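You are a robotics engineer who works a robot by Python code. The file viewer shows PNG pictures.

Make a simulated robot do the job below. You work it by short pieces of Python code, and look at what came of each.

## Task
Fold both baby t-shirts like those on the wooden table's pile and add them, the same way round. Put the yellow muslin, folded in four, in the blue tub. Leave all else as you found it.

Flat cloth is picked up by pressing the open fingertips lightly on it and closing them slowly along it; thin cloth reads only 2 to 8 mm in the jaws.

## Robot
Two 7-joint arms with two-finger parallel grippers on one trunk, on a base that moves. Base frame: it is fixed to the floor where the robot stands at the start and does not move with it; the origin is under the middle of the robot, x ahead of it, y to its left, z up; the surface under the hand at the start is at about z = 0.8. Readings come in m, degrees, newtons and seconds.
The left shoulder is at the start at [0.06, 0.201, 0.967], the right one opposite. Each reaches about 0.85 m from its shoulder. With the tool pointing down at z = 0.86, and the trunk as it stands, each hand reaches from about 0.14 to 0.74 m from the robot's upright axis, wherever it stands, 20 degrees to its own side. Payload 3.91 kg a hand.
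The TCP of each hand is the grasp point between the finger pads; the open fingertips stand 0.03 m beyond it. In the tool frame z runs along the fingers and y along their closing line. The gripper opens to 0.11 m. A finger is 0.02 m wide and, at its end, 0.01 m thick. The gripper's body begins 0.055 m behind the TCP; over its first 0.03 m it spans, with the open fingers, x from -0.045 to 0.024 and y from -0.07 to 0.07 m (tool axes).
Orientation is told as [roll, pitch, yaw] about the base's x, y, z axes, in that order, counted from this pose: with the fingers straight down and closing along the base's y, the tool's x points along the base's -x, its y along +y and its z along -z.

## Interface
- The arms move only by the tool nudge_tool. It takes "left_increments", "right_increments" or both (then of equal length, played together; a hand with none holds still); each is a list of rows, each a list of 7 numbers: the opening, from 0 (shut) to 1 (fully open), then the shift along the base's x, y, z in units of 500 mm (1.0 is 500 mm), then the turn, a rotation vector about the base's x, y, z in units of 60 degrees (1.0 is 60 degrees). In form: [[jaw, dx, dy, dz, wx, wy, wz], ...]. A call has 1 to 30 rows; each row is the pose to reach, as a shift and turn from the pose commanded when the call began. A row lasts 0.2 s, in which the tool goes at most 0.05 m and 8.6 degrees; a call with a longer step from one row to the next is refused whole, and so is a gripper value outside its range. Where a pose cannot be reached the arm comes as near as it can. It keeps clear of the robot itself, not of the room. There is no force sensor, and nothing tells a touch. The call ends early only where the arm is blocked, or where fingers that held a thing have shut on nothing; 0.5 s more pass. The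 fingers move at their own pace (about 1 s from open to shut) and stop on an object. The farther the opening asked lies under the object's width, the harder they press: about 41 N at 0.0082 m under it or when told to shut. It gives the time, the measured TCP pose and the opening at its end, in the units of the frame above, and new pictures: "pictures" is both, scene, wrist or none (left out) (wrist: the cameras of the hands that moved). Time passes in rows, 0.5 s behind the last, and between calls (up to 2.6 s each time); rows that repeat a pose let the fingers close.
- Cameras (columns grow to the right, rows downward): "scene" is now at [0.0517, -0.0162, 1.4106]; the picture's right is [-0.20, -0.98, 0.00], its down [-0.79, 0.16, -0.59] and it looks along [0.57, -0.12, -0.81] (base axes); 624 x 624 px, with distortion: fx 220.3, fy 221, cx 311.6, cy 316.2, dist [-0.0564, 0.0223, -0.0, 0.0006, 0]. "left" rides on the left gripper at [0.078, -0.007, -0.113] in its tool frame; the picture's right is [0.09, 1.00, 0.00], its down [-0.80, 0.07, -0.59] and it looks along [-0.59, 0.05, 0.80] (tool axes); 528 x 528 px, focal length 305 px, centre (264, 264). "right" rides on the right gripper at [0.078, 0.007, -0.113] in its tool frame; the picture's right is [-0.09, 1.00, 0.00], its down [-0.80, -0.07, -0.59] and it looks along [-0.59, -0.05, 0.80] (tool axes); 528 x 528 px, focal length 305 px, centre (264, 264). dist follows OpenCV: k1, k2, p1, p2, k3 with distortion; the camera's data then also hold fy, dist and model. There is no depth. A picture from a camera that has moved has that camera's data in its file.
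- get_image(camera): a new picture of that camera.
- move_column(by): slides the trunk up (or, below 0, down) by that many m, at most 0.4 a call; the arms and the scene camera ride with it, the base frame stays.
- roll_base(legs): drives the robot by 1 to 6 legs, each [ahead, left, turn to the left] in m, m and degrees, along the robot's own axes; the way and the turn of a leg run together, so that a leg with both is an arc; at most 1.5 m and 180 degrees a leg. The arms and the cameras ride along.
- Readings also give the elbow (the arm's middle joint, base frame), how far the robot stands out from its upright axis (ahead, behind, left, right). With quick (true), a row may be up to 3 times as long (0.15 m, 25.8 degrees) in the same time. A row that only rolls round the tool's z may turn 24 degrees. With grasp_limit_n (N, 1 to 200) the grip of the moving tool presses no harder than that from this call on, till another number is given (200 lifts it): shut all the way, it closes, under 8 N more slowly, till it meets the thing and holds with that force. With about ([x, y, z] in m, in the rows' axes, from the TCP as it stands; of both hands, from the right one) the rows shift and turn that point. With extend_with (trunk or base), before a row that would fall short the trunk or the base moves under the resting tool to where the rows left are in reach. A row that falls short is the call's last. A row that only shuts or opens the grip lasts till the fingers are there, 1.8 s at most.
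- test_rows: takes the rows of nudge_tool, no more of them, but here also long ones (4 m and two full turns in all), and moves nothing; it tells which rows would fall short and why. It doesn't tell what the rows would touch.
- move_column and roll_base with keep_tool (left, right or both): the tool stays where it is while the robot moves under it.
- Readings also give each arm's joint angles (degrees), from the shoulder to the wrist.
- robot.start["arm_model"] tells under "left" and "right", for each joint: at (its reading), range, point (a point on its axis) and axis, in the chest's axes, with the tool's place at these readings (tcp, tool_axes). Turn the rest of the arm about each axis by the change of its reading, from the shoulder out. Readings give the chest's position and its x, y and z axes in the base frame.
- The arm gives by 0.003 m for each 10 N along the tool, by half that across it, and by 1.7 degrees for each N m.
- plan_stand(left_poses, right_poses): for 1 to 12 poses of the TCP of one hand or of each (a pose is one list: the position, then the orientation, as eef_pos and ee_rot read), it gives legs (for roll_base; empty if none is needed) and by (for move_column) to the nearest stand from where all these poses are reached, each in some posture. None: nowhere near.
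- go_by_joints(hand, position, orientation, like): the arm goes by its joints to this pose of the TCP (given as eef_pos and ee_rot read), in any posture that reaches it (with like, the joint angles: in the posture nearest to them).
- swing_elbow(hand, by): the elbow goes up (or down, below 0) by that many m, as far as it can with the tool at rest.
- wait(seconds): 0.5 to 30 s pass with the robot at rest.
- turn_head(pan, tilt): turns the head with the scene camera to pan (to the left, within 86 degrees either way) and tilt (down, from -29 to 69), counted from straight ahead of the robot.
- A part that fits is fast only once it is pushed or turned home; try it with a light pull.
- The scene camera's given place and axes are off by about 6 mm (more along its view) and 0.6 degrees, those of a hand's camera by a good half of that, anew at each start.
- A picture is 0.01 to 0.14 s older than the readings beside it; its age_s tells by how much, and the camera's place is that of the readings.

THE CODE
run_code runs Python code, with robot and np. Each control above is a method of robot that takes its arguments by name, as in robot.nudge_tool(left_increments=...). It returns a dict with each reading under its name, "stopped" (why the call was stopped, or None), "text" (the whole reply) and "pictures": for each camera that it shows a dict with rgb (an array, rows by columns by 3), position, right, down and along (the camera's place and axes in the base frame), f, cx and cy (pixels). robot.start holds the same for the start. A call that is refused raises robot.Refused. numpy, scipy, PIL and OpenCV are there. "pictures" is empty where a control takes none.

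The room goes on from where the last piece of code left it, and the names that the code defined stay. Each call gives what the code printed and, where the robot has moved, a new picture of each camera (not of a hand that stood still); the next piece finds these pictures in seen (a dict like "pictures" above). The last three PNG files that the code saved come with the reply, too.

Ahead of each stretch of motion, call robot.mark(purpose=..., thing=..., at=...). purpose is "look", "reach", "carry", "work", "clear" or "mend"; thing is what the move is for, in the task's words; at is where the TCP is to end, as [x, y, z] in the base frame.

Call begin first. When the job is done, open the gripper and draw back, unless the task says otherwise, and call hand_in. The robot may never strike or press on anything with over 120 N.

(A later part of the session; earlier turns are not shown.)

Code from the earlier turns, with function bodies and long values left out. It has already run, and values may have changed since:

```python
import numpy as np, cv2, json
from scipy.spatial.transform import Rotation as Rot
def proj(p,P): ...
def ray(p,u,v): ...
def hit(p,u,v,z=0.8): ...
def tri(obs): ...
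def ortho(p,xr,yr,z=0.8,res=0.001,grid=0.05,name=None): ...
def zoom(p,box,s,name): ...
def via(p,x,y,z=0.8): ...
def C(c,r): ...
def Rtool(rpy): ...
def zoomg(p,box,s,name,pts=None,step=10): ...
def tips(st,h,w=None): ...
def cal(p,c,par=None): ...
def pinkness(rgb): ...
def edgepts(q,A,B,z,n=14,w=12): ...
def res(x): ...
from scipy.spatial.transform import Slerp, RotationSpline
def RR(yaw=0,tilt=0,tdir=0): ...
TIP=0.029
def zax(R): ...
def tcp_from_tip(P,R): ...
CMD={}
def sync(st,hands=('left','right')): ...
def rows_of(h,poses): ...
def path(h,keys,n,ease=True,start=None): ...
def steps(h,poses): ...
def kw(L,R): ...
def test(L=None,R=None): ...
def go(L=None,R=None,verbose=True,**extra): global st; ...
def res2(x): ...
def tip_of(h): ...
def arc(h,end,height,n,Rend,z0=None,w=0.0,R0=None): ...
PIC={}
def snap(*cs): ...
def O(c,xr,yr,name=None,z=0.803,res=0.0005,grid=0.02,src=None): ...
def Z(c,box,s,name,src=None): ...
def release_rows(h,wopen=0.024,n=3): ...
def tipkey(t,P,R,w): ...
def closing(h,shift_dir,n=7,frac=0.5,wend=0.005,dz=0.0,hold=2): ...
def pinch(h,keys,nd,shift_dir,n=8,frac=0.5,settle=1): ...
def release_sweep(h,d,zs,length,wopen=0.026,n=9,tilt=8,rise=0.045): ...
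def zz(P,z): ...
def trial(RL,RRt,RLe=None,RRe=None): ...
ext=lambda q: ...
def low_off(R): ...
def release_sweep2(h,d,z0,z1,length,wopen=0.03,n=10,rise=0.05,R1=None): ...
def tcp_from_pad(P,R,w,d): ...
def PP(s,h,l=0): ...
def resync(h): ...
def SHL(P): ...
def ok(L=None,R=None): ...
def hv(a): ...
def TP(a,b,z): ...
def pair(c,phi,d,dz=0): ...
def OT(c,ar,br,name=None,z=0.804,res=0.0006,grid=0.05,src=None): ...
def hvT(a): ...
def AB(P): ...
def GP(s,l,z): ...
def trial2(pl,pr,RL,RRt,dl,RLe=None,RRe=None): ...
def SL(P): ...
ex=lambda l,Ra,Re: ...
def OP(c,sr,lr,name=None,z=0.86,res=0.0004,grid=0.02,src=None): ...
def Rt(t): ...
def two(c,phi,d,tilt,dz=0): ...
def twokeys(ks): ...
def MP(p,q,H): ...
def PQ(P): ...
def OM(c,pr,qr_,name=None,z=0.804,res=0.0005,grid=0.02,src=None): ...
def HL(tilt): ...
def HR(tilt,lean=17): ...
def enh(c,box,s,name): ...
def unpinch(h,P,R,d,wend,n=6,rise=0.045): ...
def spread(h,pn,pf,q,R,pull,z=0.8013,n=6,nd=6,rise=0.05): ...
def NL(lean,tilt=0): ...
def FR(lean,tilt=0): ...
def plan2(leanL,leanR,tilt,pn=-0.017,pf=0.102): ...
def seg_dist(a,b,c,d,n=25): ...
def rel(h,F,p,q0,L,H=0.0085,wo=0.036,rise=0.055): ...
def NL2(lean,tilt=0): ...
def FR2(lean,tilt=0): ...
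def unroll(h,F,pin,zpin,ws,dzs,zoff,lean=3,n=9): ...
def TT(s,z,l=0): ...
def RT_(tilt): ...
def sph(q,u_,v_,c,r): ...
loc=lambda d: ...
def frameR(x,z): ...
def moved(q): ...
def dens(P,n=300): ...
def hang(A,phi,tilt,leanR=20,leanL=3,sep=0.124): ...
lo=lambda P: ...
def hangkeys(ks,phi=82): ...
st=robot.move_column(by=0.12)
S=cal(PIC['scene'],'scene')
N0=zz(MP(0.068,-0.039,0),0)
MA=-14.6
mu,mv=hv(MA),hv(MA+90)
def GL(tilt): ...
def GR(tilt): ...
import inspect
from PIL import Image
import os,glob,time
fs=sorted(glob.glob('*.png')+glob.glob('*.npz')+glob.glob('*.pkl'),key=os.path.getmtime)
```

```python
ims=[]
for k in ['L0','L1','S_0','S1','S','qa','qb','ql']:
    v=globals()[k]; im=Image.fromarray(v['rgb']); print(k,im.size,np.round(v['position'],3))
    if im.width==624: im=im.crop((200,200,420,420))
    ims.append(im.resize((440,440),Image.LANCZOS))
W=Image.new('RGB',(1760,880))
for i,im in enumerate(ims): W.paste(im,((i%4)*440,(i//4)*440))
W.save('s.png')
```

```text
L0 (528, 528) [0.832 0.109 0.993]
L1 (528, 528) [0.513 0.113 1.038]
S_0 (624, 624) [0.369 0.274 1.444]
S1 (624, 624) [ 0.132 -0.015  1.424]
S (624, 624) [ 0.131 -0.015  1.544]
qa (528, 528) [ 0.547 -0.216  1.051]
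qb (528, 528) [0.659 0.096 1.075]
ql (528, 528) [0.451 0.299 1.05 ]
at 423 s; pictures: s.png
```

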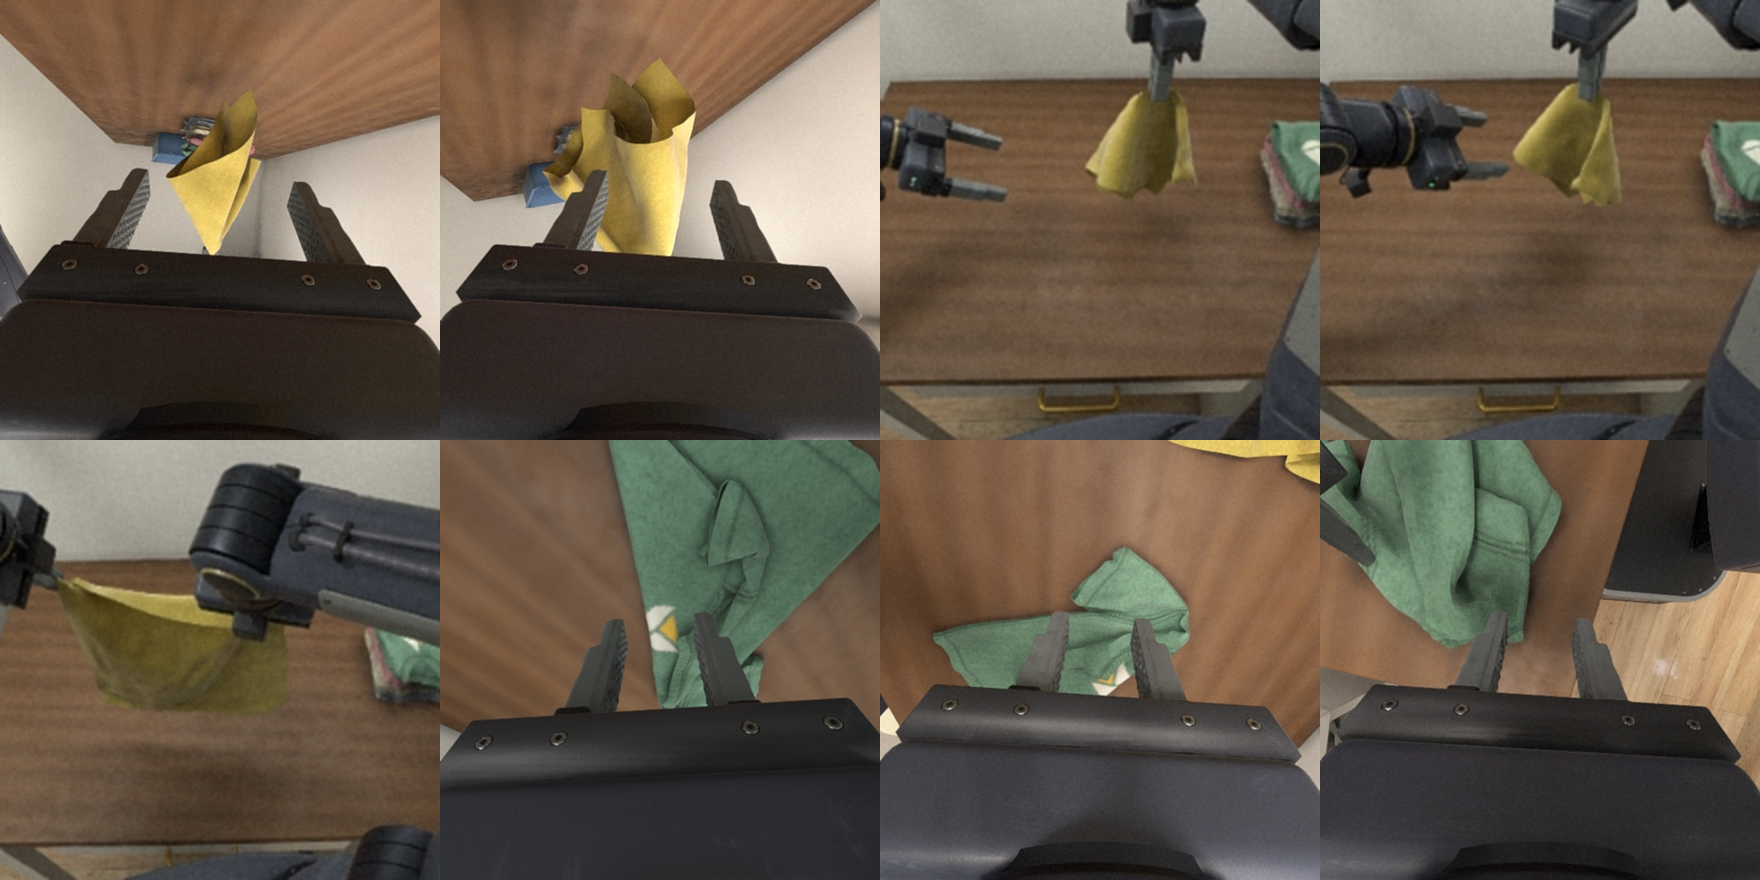

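```python
Image.fromarray(S['rgb']).crop((215,255,365,370)).resize((1500,1150),Image.BICUBIC).save('s.png')
for k in ['a.png','b.png','c.png']:
    print(k,Image.open(k).size)
```

```text
a.png (880, 600)
b.png (734, 867)
c.png (734, 867)
at 423 s; pictures: s.png
```

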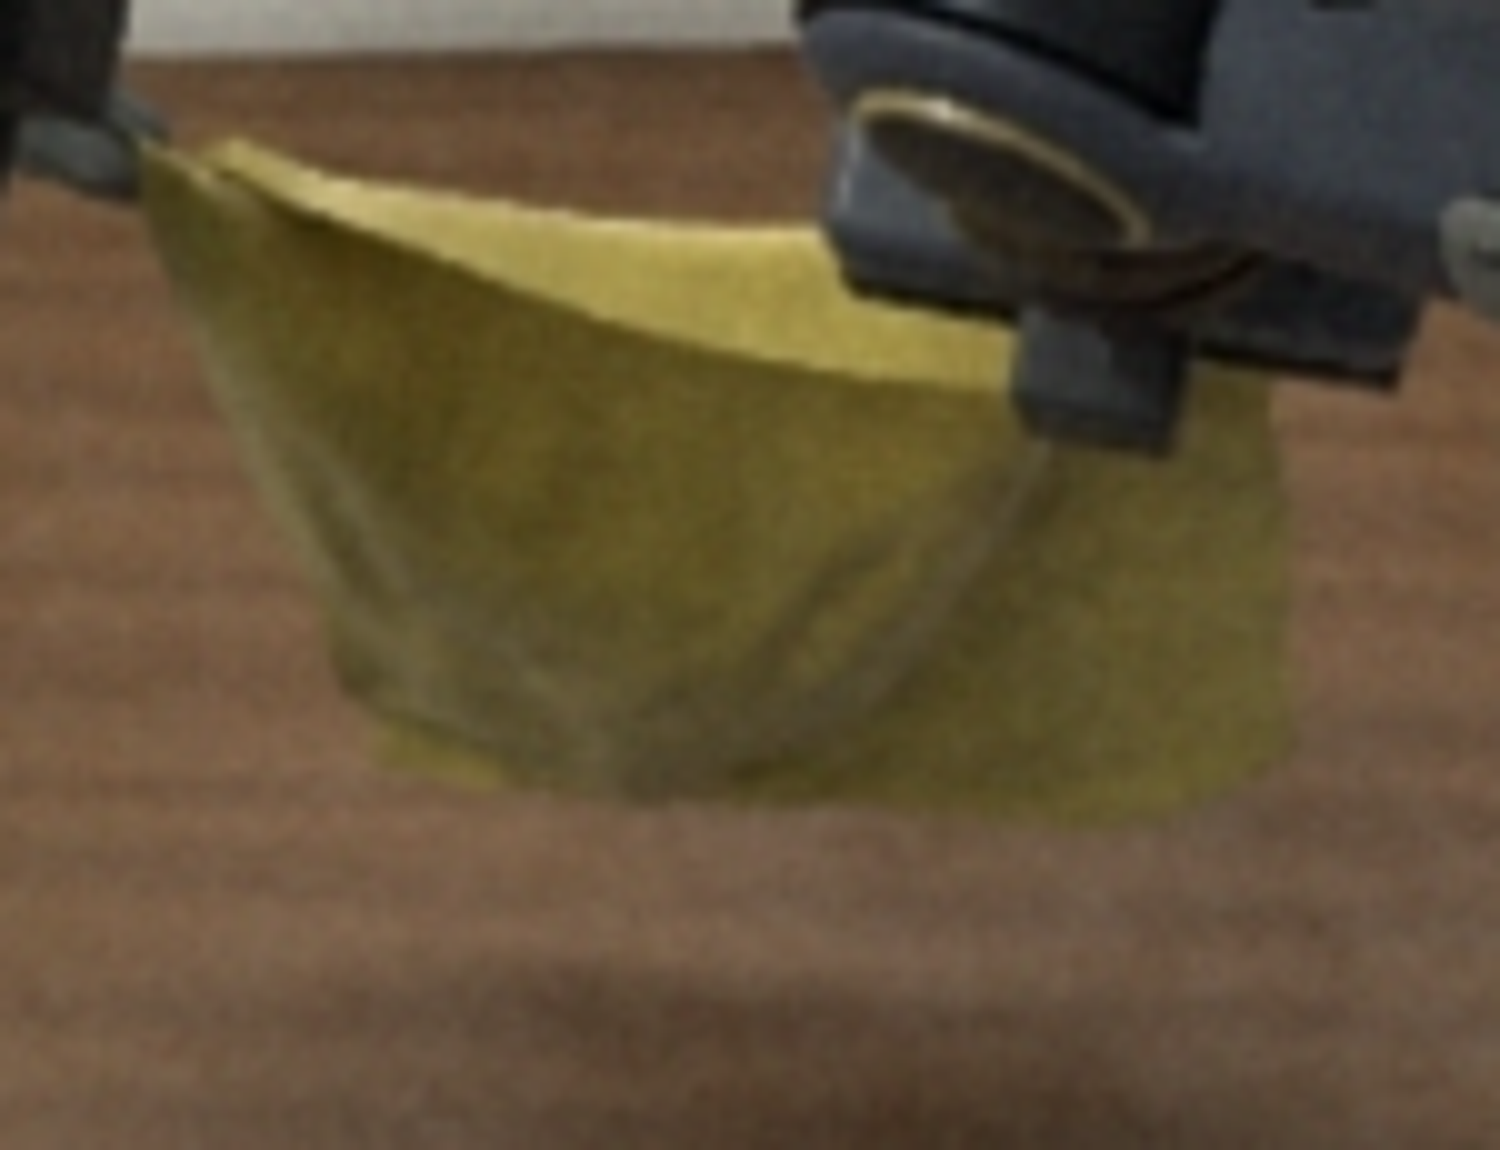

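View /workdir/runs/start0/a.png

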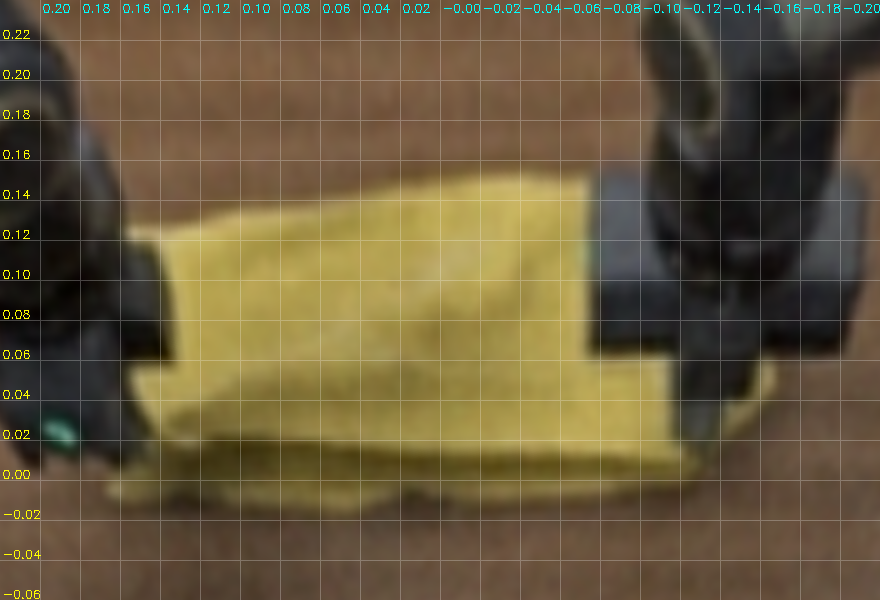

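```python
Rl=RR(0,28,MA-90)*GL(6)
Pl=MP(0.032,0.156,0.065)
L=path('left',[tipkey(1,Pl,Rl,0)],7)
if ok(L,None):
    robot.mark(purpose='look',thing='yellow muslin',at=list(L[-1][0]))
    go(L,None)
    snap('scene','left','right')
    Image.fromarray(PIC['left']['rgb']).crop((100,40,528,400)).resize((1284,1080),Image.BICUBIC).save('l.png')
    OM('scene',(-0.08,0.25),(-0.24,0.24),'s.png',0.804,0.0005)
    Image.fromarray(PIC['right']['rgb']).resize((792,792),Image.LANCZOS).save('r.png')
```

```text
left pos [0.6401, 0.0717, 0.8937] err mm [-0.8 -1.   1.2] rot [6.0, -28.5, -104.7] w 0.0017 q [33.5, 77.0, 69.2, 82.3, -65.7, 66.4, -62.0]
at 425 s; pictures: scene, left, l.png, s.png, r.png
```

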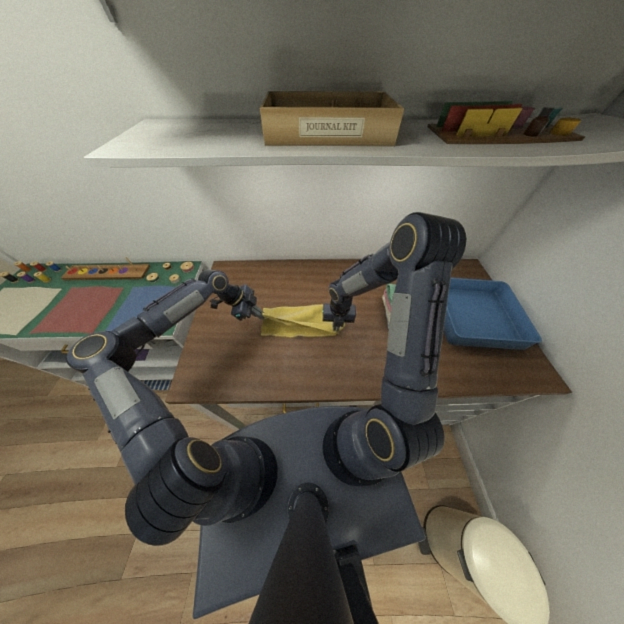

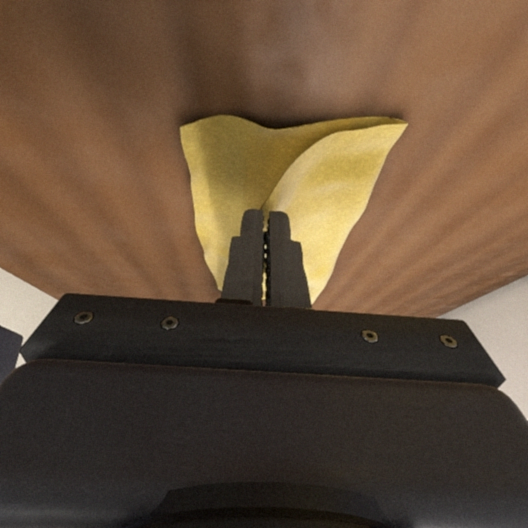

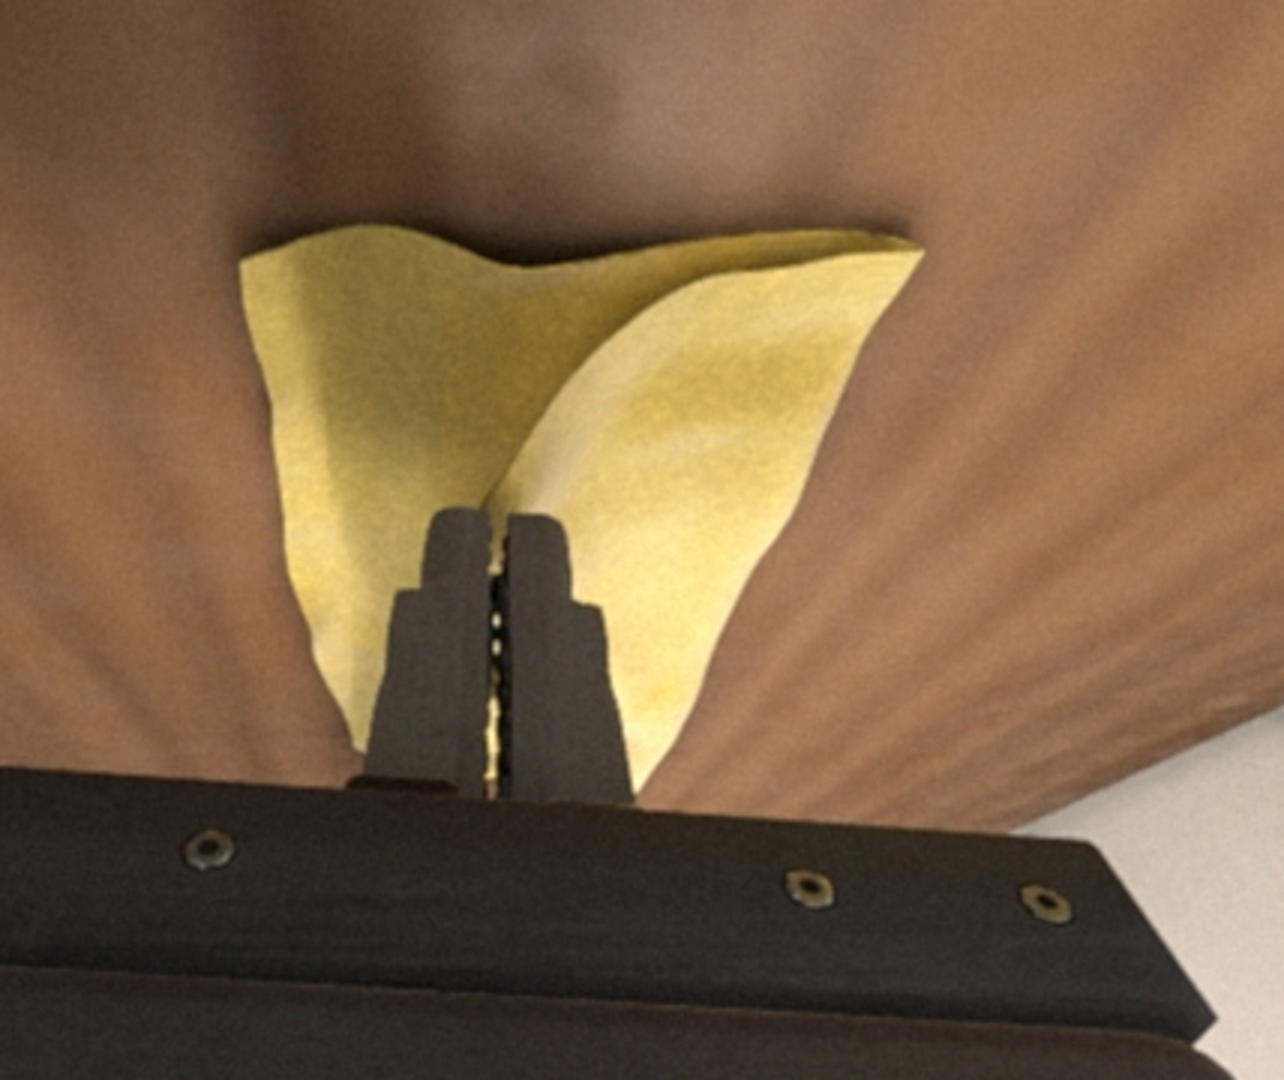

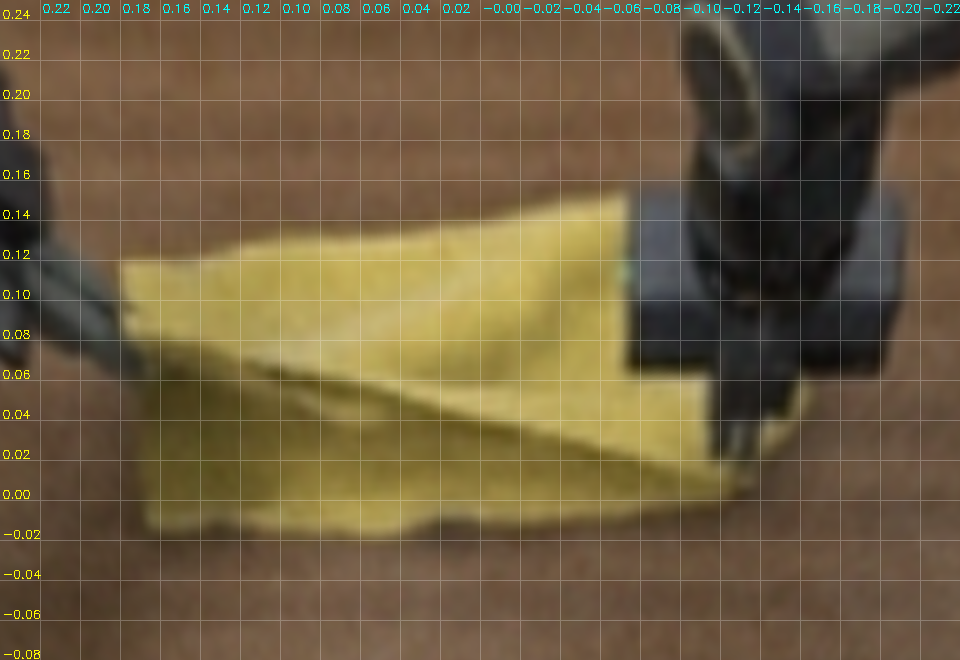

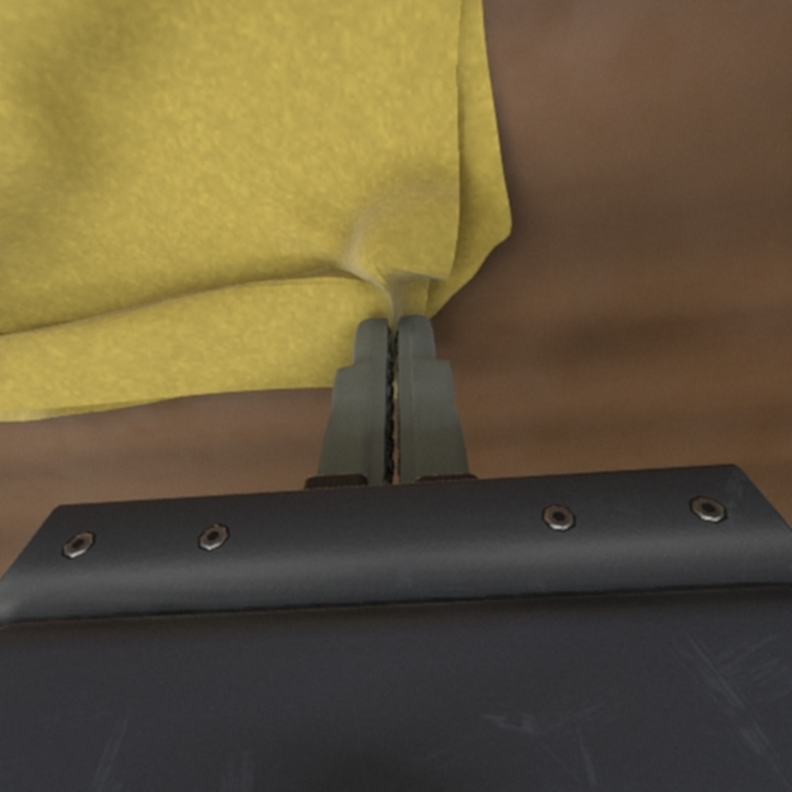

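```python
q=cal(PIC['left'],'left')
def onq(px,qq):
    d=ray(q,*px) if len(inspect.signature(ray).parameters)==3 else ray(q,px)
    if isinstance(d,tuple): d=d[-1]
    o=np.array(q['position']); t=(qq-(o-N0)@mv)/(d@mv); P=o+t*d
    return np.array([(P-N0)@mu,(P-N0)@mv,P[2]-0.802])
cv=lambda x,y:(100+x/3,40+y/3)
low=[(240,263),(300,243),(365,224),(420,232),(470,257),(520,266),(600,260),(700,240),(830,229),(890,236),(924,250)]
top=[(924,250),(860,255),(780,268),(710,278),(650,310),(590,360),(540,420),(490,500)]
for qq in (0.16,0.165,0.17):
    for nm,pts in(('low',low),('top',top)):
        A_=np.array([onq(cv(*p_),qq) for p_ in pts]); print(qq,nm,'len',np.linalg.norm(np.diff(A_,axis=0),axis=1).sum().round(3),np.round(A_[:,[0,2]],3).tolist())
OM('left',(-0.06,0.2),(-0.1,0.22),'l.png',0.804,0.0004)
enh('scene',(250,290,360,350),10,'s.png')
```

```text
0.16 low len 0.158 [[-0.018, 0.003], [-0.007, -0.004], [0.006, -0.011], [0.018, -0.01], [0.028, -0.003], [0.038, -0.002], [0.055, -0.005], [0.079, -0.013], [0.11, -0.02], [0.124, -0.019], [0.132, -0.015]]
0.16 top len 0.132 [[0.132, -0.015], [0.115, -0.012], [0.096, -0.006], [0.079, -0.002], [0.065, 0.008], [0.051, 0.023], [0.04, 0.038], [0.029, 0.057]]
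0.165 low len 0.152 [[-0.017, 0.008], [-0.006, 0.002], [0.006, -0.005], [0.017, -0.003], [0.027, 0.003], [0.037, 0.004], [0.054, 0.001], [0.076, -0.007], [0.106, -0.013], [0.12, -0.013], [0.127, -0.009]]
0.165 top len 0.127 [[0.127, -0.009], [0.111, -0.006], [0.092, -0.0], [0.077, 0.004], [0.063, 0.014], [0.049, 0.028], [0.039, 0.043], [0.029, 0.061]]
0.17 low len 0.146 [[-0.016, 0.014], [-0.005, 0.008], [0.007, 0.001], [0.017, 0.003], [0.026, 0.008], [0.036, 0.01], [0.052, 0.007], [0.073, -0.001], [0.102, -0.007], [0.116, -0.006], [0.122, -0.003]]
0.17 top len 0.123 [[0.122, -0.003], [0.107, 0.0], [0.089, 0.005], [0.074, 0.01], [0.061, 0.019], [0.048, 0.033], [0.037, 0.047], [0.028, 0.064]]
at 425 s; pictures: l.png, s.png
```

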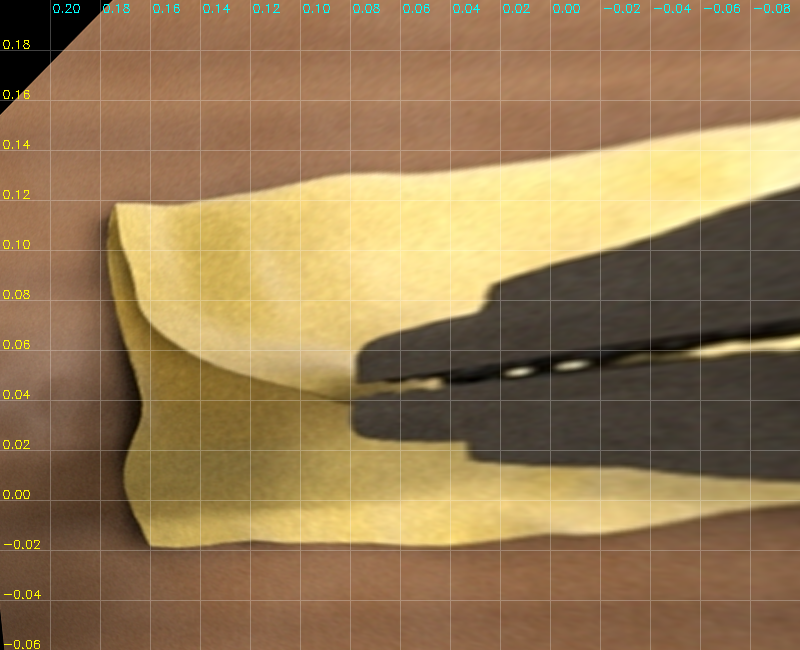

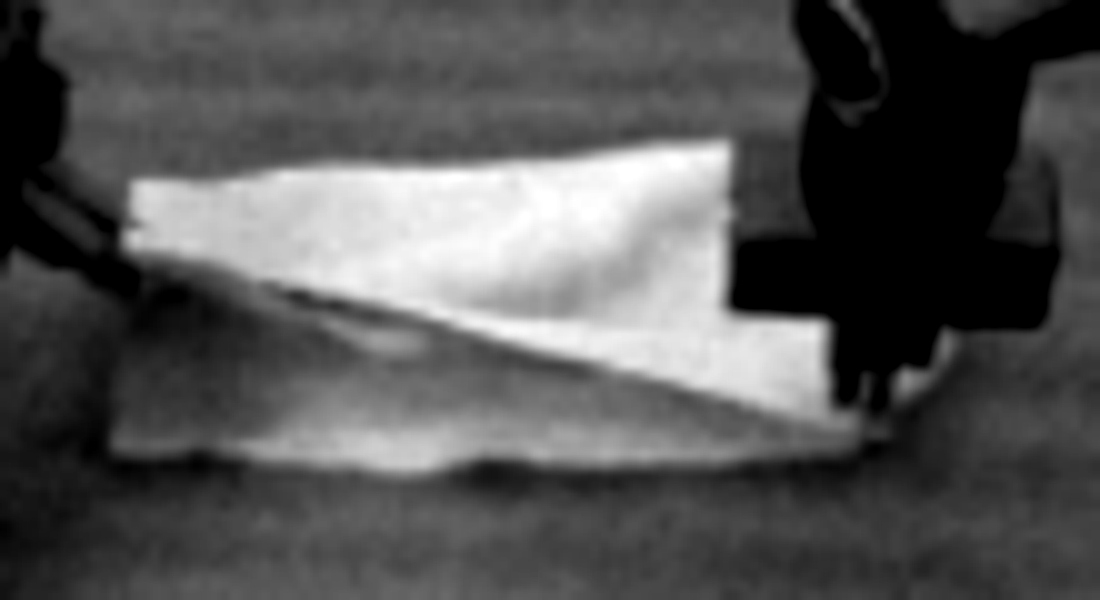

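```python
PL_prev=dict(PIC['left']); PS_prev=dict(PIC['scene'])
Rl2=Rot.from_euler('z',48,degrees=True)*RR(0,38,MA-90)*GL(0)
Pl=MP(0.036,0.156,0.072)
L=path('left',[tipkey(1,Pl,Rl2,0)],9)
if ok(L,None):
    robot.mark(purpose='look',thing='yellow muslin',at=list(L[-1][0]))
    go(L,None)
    snap('scene','left','right')
    Image.fromarray(PIC['left']['rgb']).crop((50,40,478,400)).resize((1284,1080),Image.BICUBIC).save('l.png')
    enh('scene',(250,290,360,350),10,'s.png')
```

```text
left pos [0.632, 0.0705, 0.8971] err mm [-2.5 -2.2  0.2] rot [-0.6, -38.5, -56.9] w 0.0017 q [39.5, 68.3, 61.8, 101.8, -83.3, 37.4, -1.0]
at 427 s; pictures: scene, left, l.png, s.png
```

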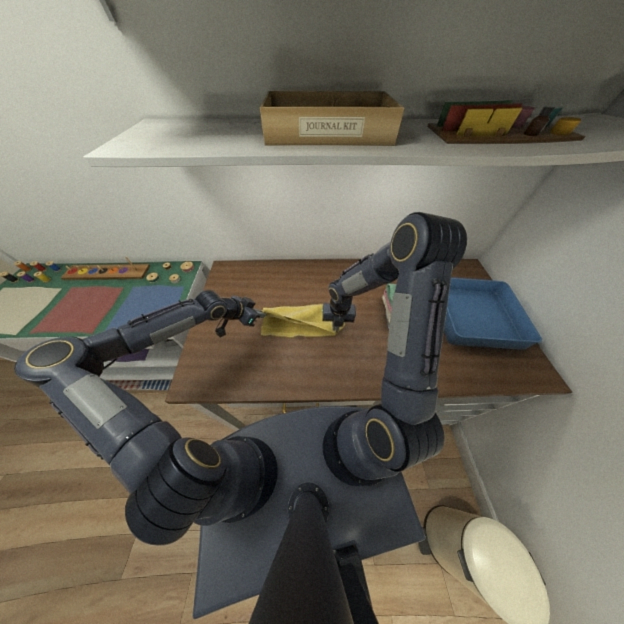

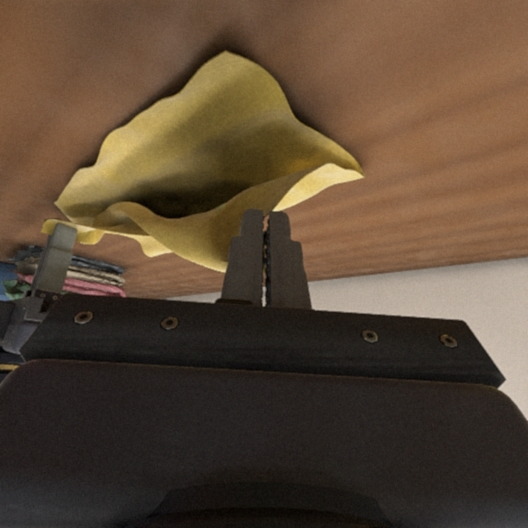

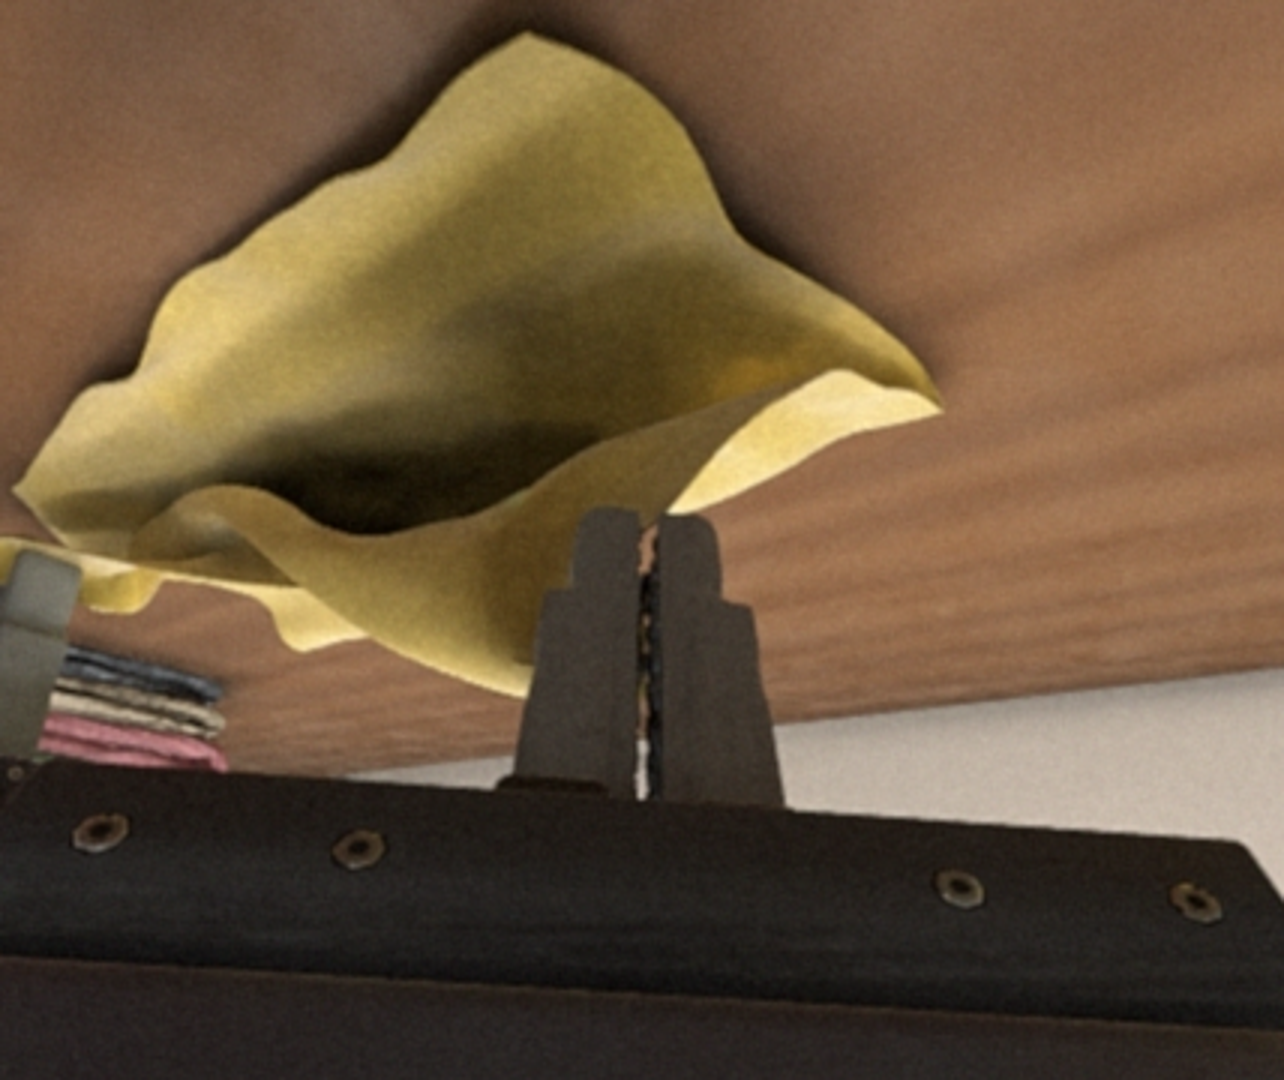

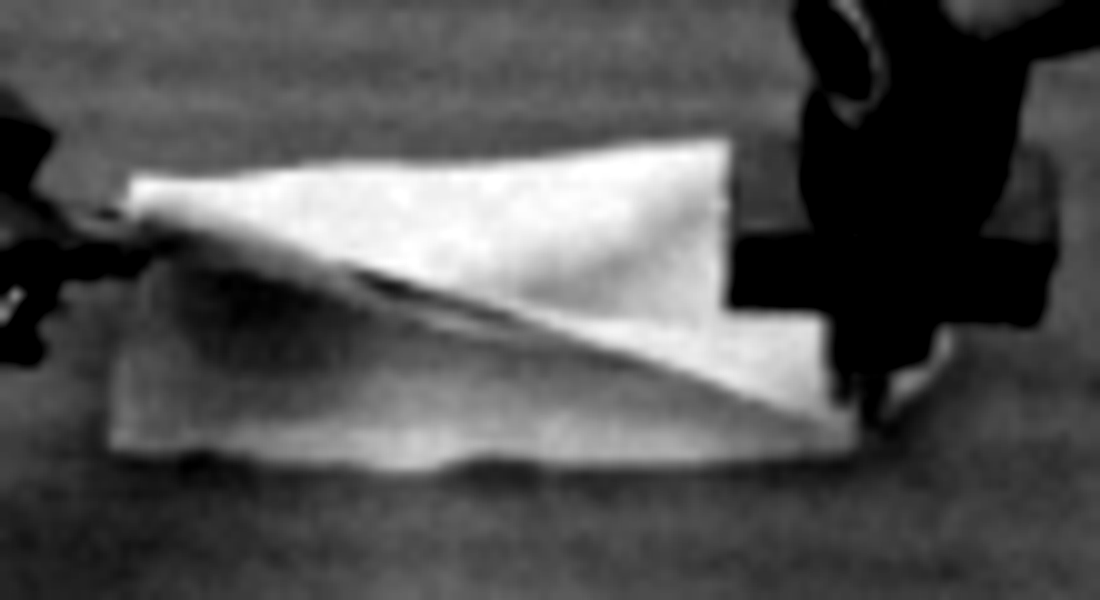

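```python
im=Image.fromarray(PIC['left']['rgb']).crop((30,130,380,300)).rotate(180).resize((1750,850),Image.BICUBIC)
a=np.asarray(im).astype(float)/255; Image.fromarray((255*a**0.65).astype(np.uint8)).save('l.png')
Image.fromarray(PIC['right']['rgb']).resize((792,792),Image.LANCZOS).save('r.png')
```

```text
at 427 s; pictures: l.png, r.png
```

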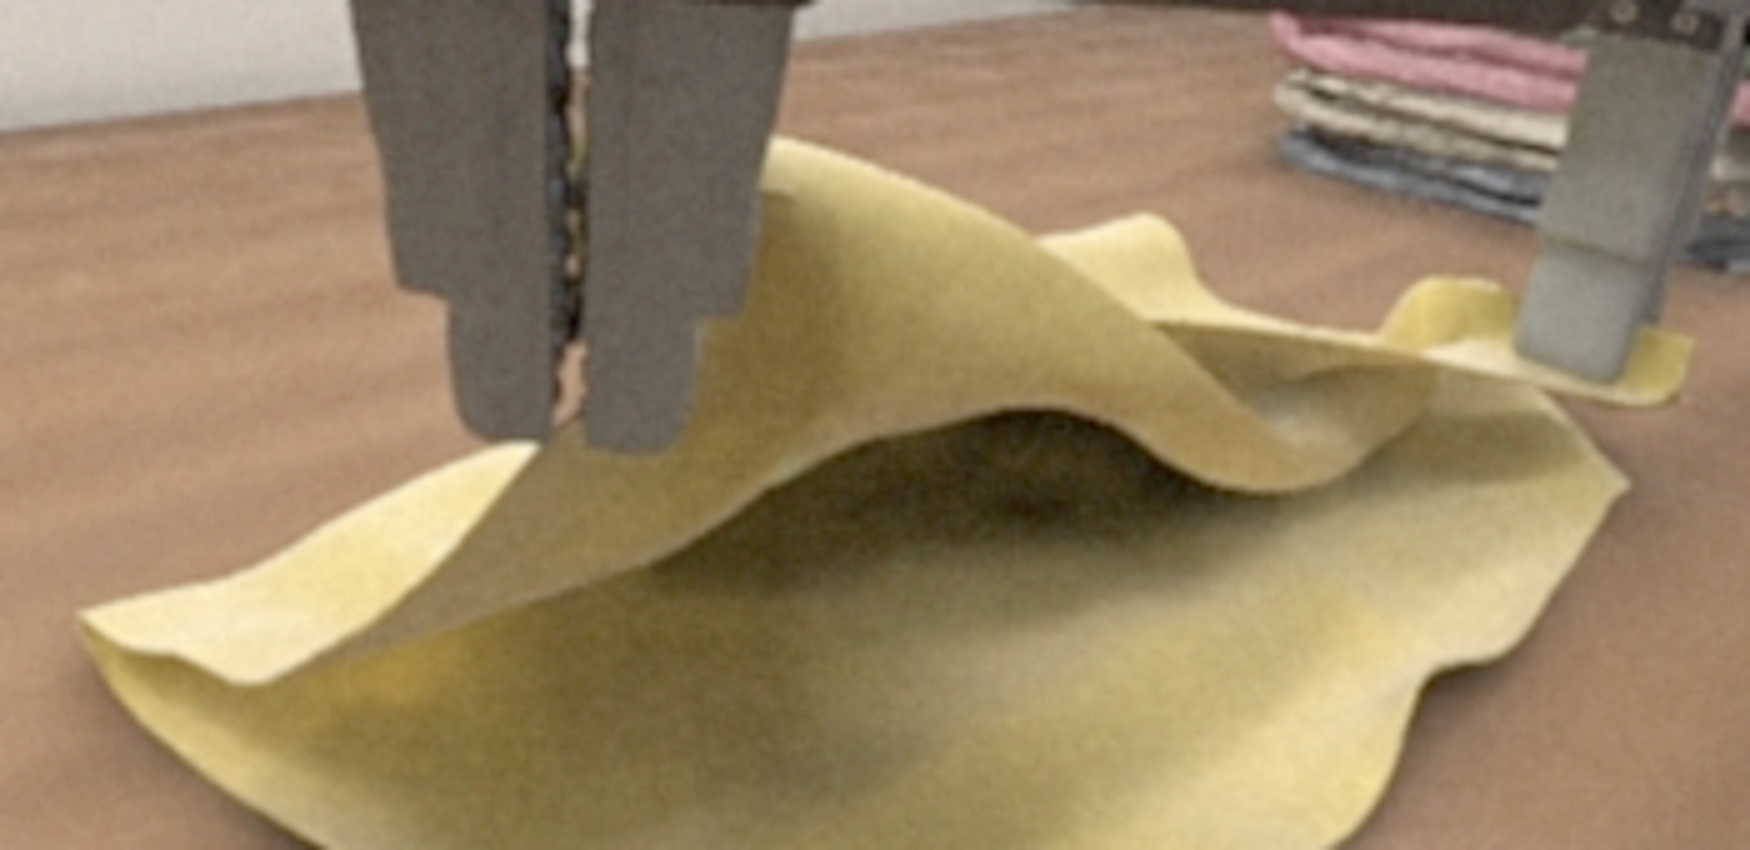

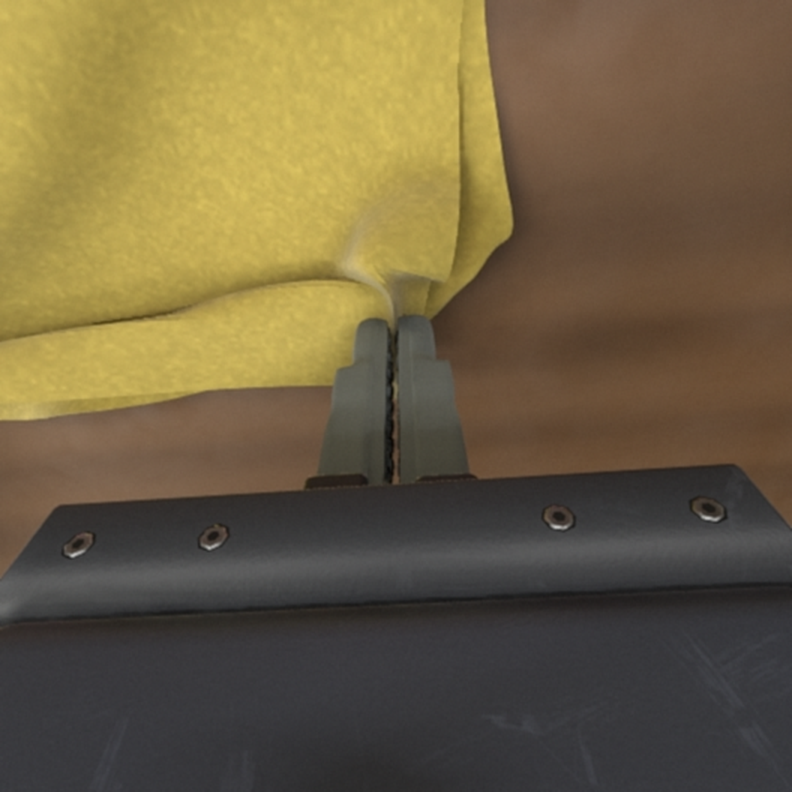

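```python
q=cal(PIC['left'],'left'); c=CMD['left']; Rm=c['R']; pm=np.array(st['left_eef_pos'])
o=Rm.inv().apply(np.array(q['position'])-pm)
for px in [(264.4,270),(264.4,262),(264.4,276),(226,272),(265,215)]:
    d=Rm.inv().apply(ray(q,*px))
    for xx in (0.0,-0.01,-0.02):
        t=(xx-o[0])/d[0]; print(px,xx,np.round(o+t*d,4),end=' | ')
    print()
corner=pm+Rm.apply([-0.008,0,0.003]); print(PQ(corner),PQ(tip_of('right')),np.linalg.norm(corner-tip_of('right')))
Z('left',(235,200,300,300),10,'l.png')
```

```text
(264.4, 270) 0.0 [ 0.     -0.0003  0.0092] | (264.4, 270) -0.01 [-0.01   -0.0009  0.0221] | (264.4, 270) -0.02 [-0.02   -0.0015  0.035 ] | 
(264.4, 262) 0.0 [ 0.     -0.0004  0.0033] | (264.4, 262) -0.01 [-0.01   -0.001   0.0169] | (264.4, 262) -0.02 [-0.02   -0.0016  0.0305] | 
(264.4, 276) 0.0 [ 0.     -0.0002  0.0134] | (264.4, 276) -0.01 [-0.01   -0.0008  0.0257] | (264.4, 276) -0.02 [-0.02   -0.0014  0.0381] | 
(226, 272) 0.0 [ 0.     -0.0167  0.0127] | (226, 272) -0.01 [-0.01   -0.0153  0.0251] | (226, 272) -0.02 [-0.02   -0.0139  0.0376] | 
(265, 215) 0.0 [ 0.     -0.0009 -0.042 ] | (265, 215) -0.01 [-0.01   -0.0014 -0.0229] | (265, 215) -0.02 [-0.02   -0.0019 -0.0038] | 
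[0.0148 0.1706 0.0925] [ 0.018 -0.126  0.022] 0.30492580003074754
at 427 s; pictures: l.png
```

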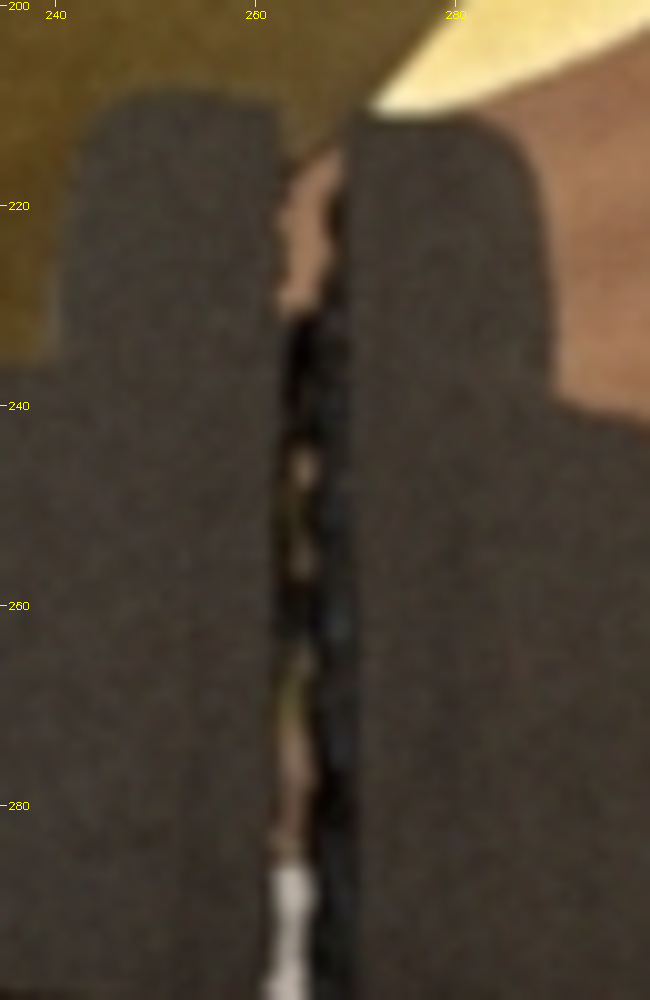

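```python
sl=Slerp([0,1],Rot.concatenate([CMD['left']['R'],GL(20)]))
L=path('left',[tipkey(0.55,MP(0.12,0.158,0.125),sl(0.7),0),tipkey(1,MP(0.212,0.158,0.10),GL(20),0)],15)
Rr=path('right',[tipkey(0.25,MP(0.045,-0.126,0.075),GR(3),0),tipkey(0.6,MP(0.12,-0.126,0.12),GR(5),0),tipkey(1,MP(0.20,-0.126,0.10),GR(8),0)],15)
print([round(float(np.linalg.norm((a[0]+TIP*zax(a[1]))-(b[0]+TIP*zax(b[1])))),3) for a,b in zip(L,Rr)])
if ok(L,Rr):
    robot.mark(purpose='mend',thing='yellow muslin',at=list(L[-1][0]))
    go(L,Rr)
    snap('scene','left','right')
    Image.fromarray(PIC['left']['rgb']).resize((1056,1056),Image.BICUBIC).save('l.png')
    OM('scene',(-0.08,0.33),(-0.24,0.24),'s.png',0.804,0.0005)
    Image.fromarray(PIC['right']['rgb']).resize((792,792),Image.LANCZOS).save('r.png')
```

```text
[0.287, 0.286, 0.286, 0.286, 0.285, 0.285, 0.284, 0.284, 0.284, 0.284, 0.284, 0.284, 0.284, 0.284, 0.284]
left pos [0.8048, 0.0163, 0.9297] err mm [-0.7 -1.6  0.4] rot [19.8, -0.1, -104.4] w 0.0017 q [0.4, 80.2, 55.3, 42.4, -81.3, 68.8, -65.5]
right pos [0.7282, -0.2552, 0.9304] err mm [ 0.2  0.2 -0.3] rot [-0.3, 7.9, 165.2] w 0.0019 q [2.0, 52.7, -1.4, 64.6, -24.5, 55.7, -156.8]
at 431 s; pictures: scene, right, left, l.png, s.png, r.png
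```

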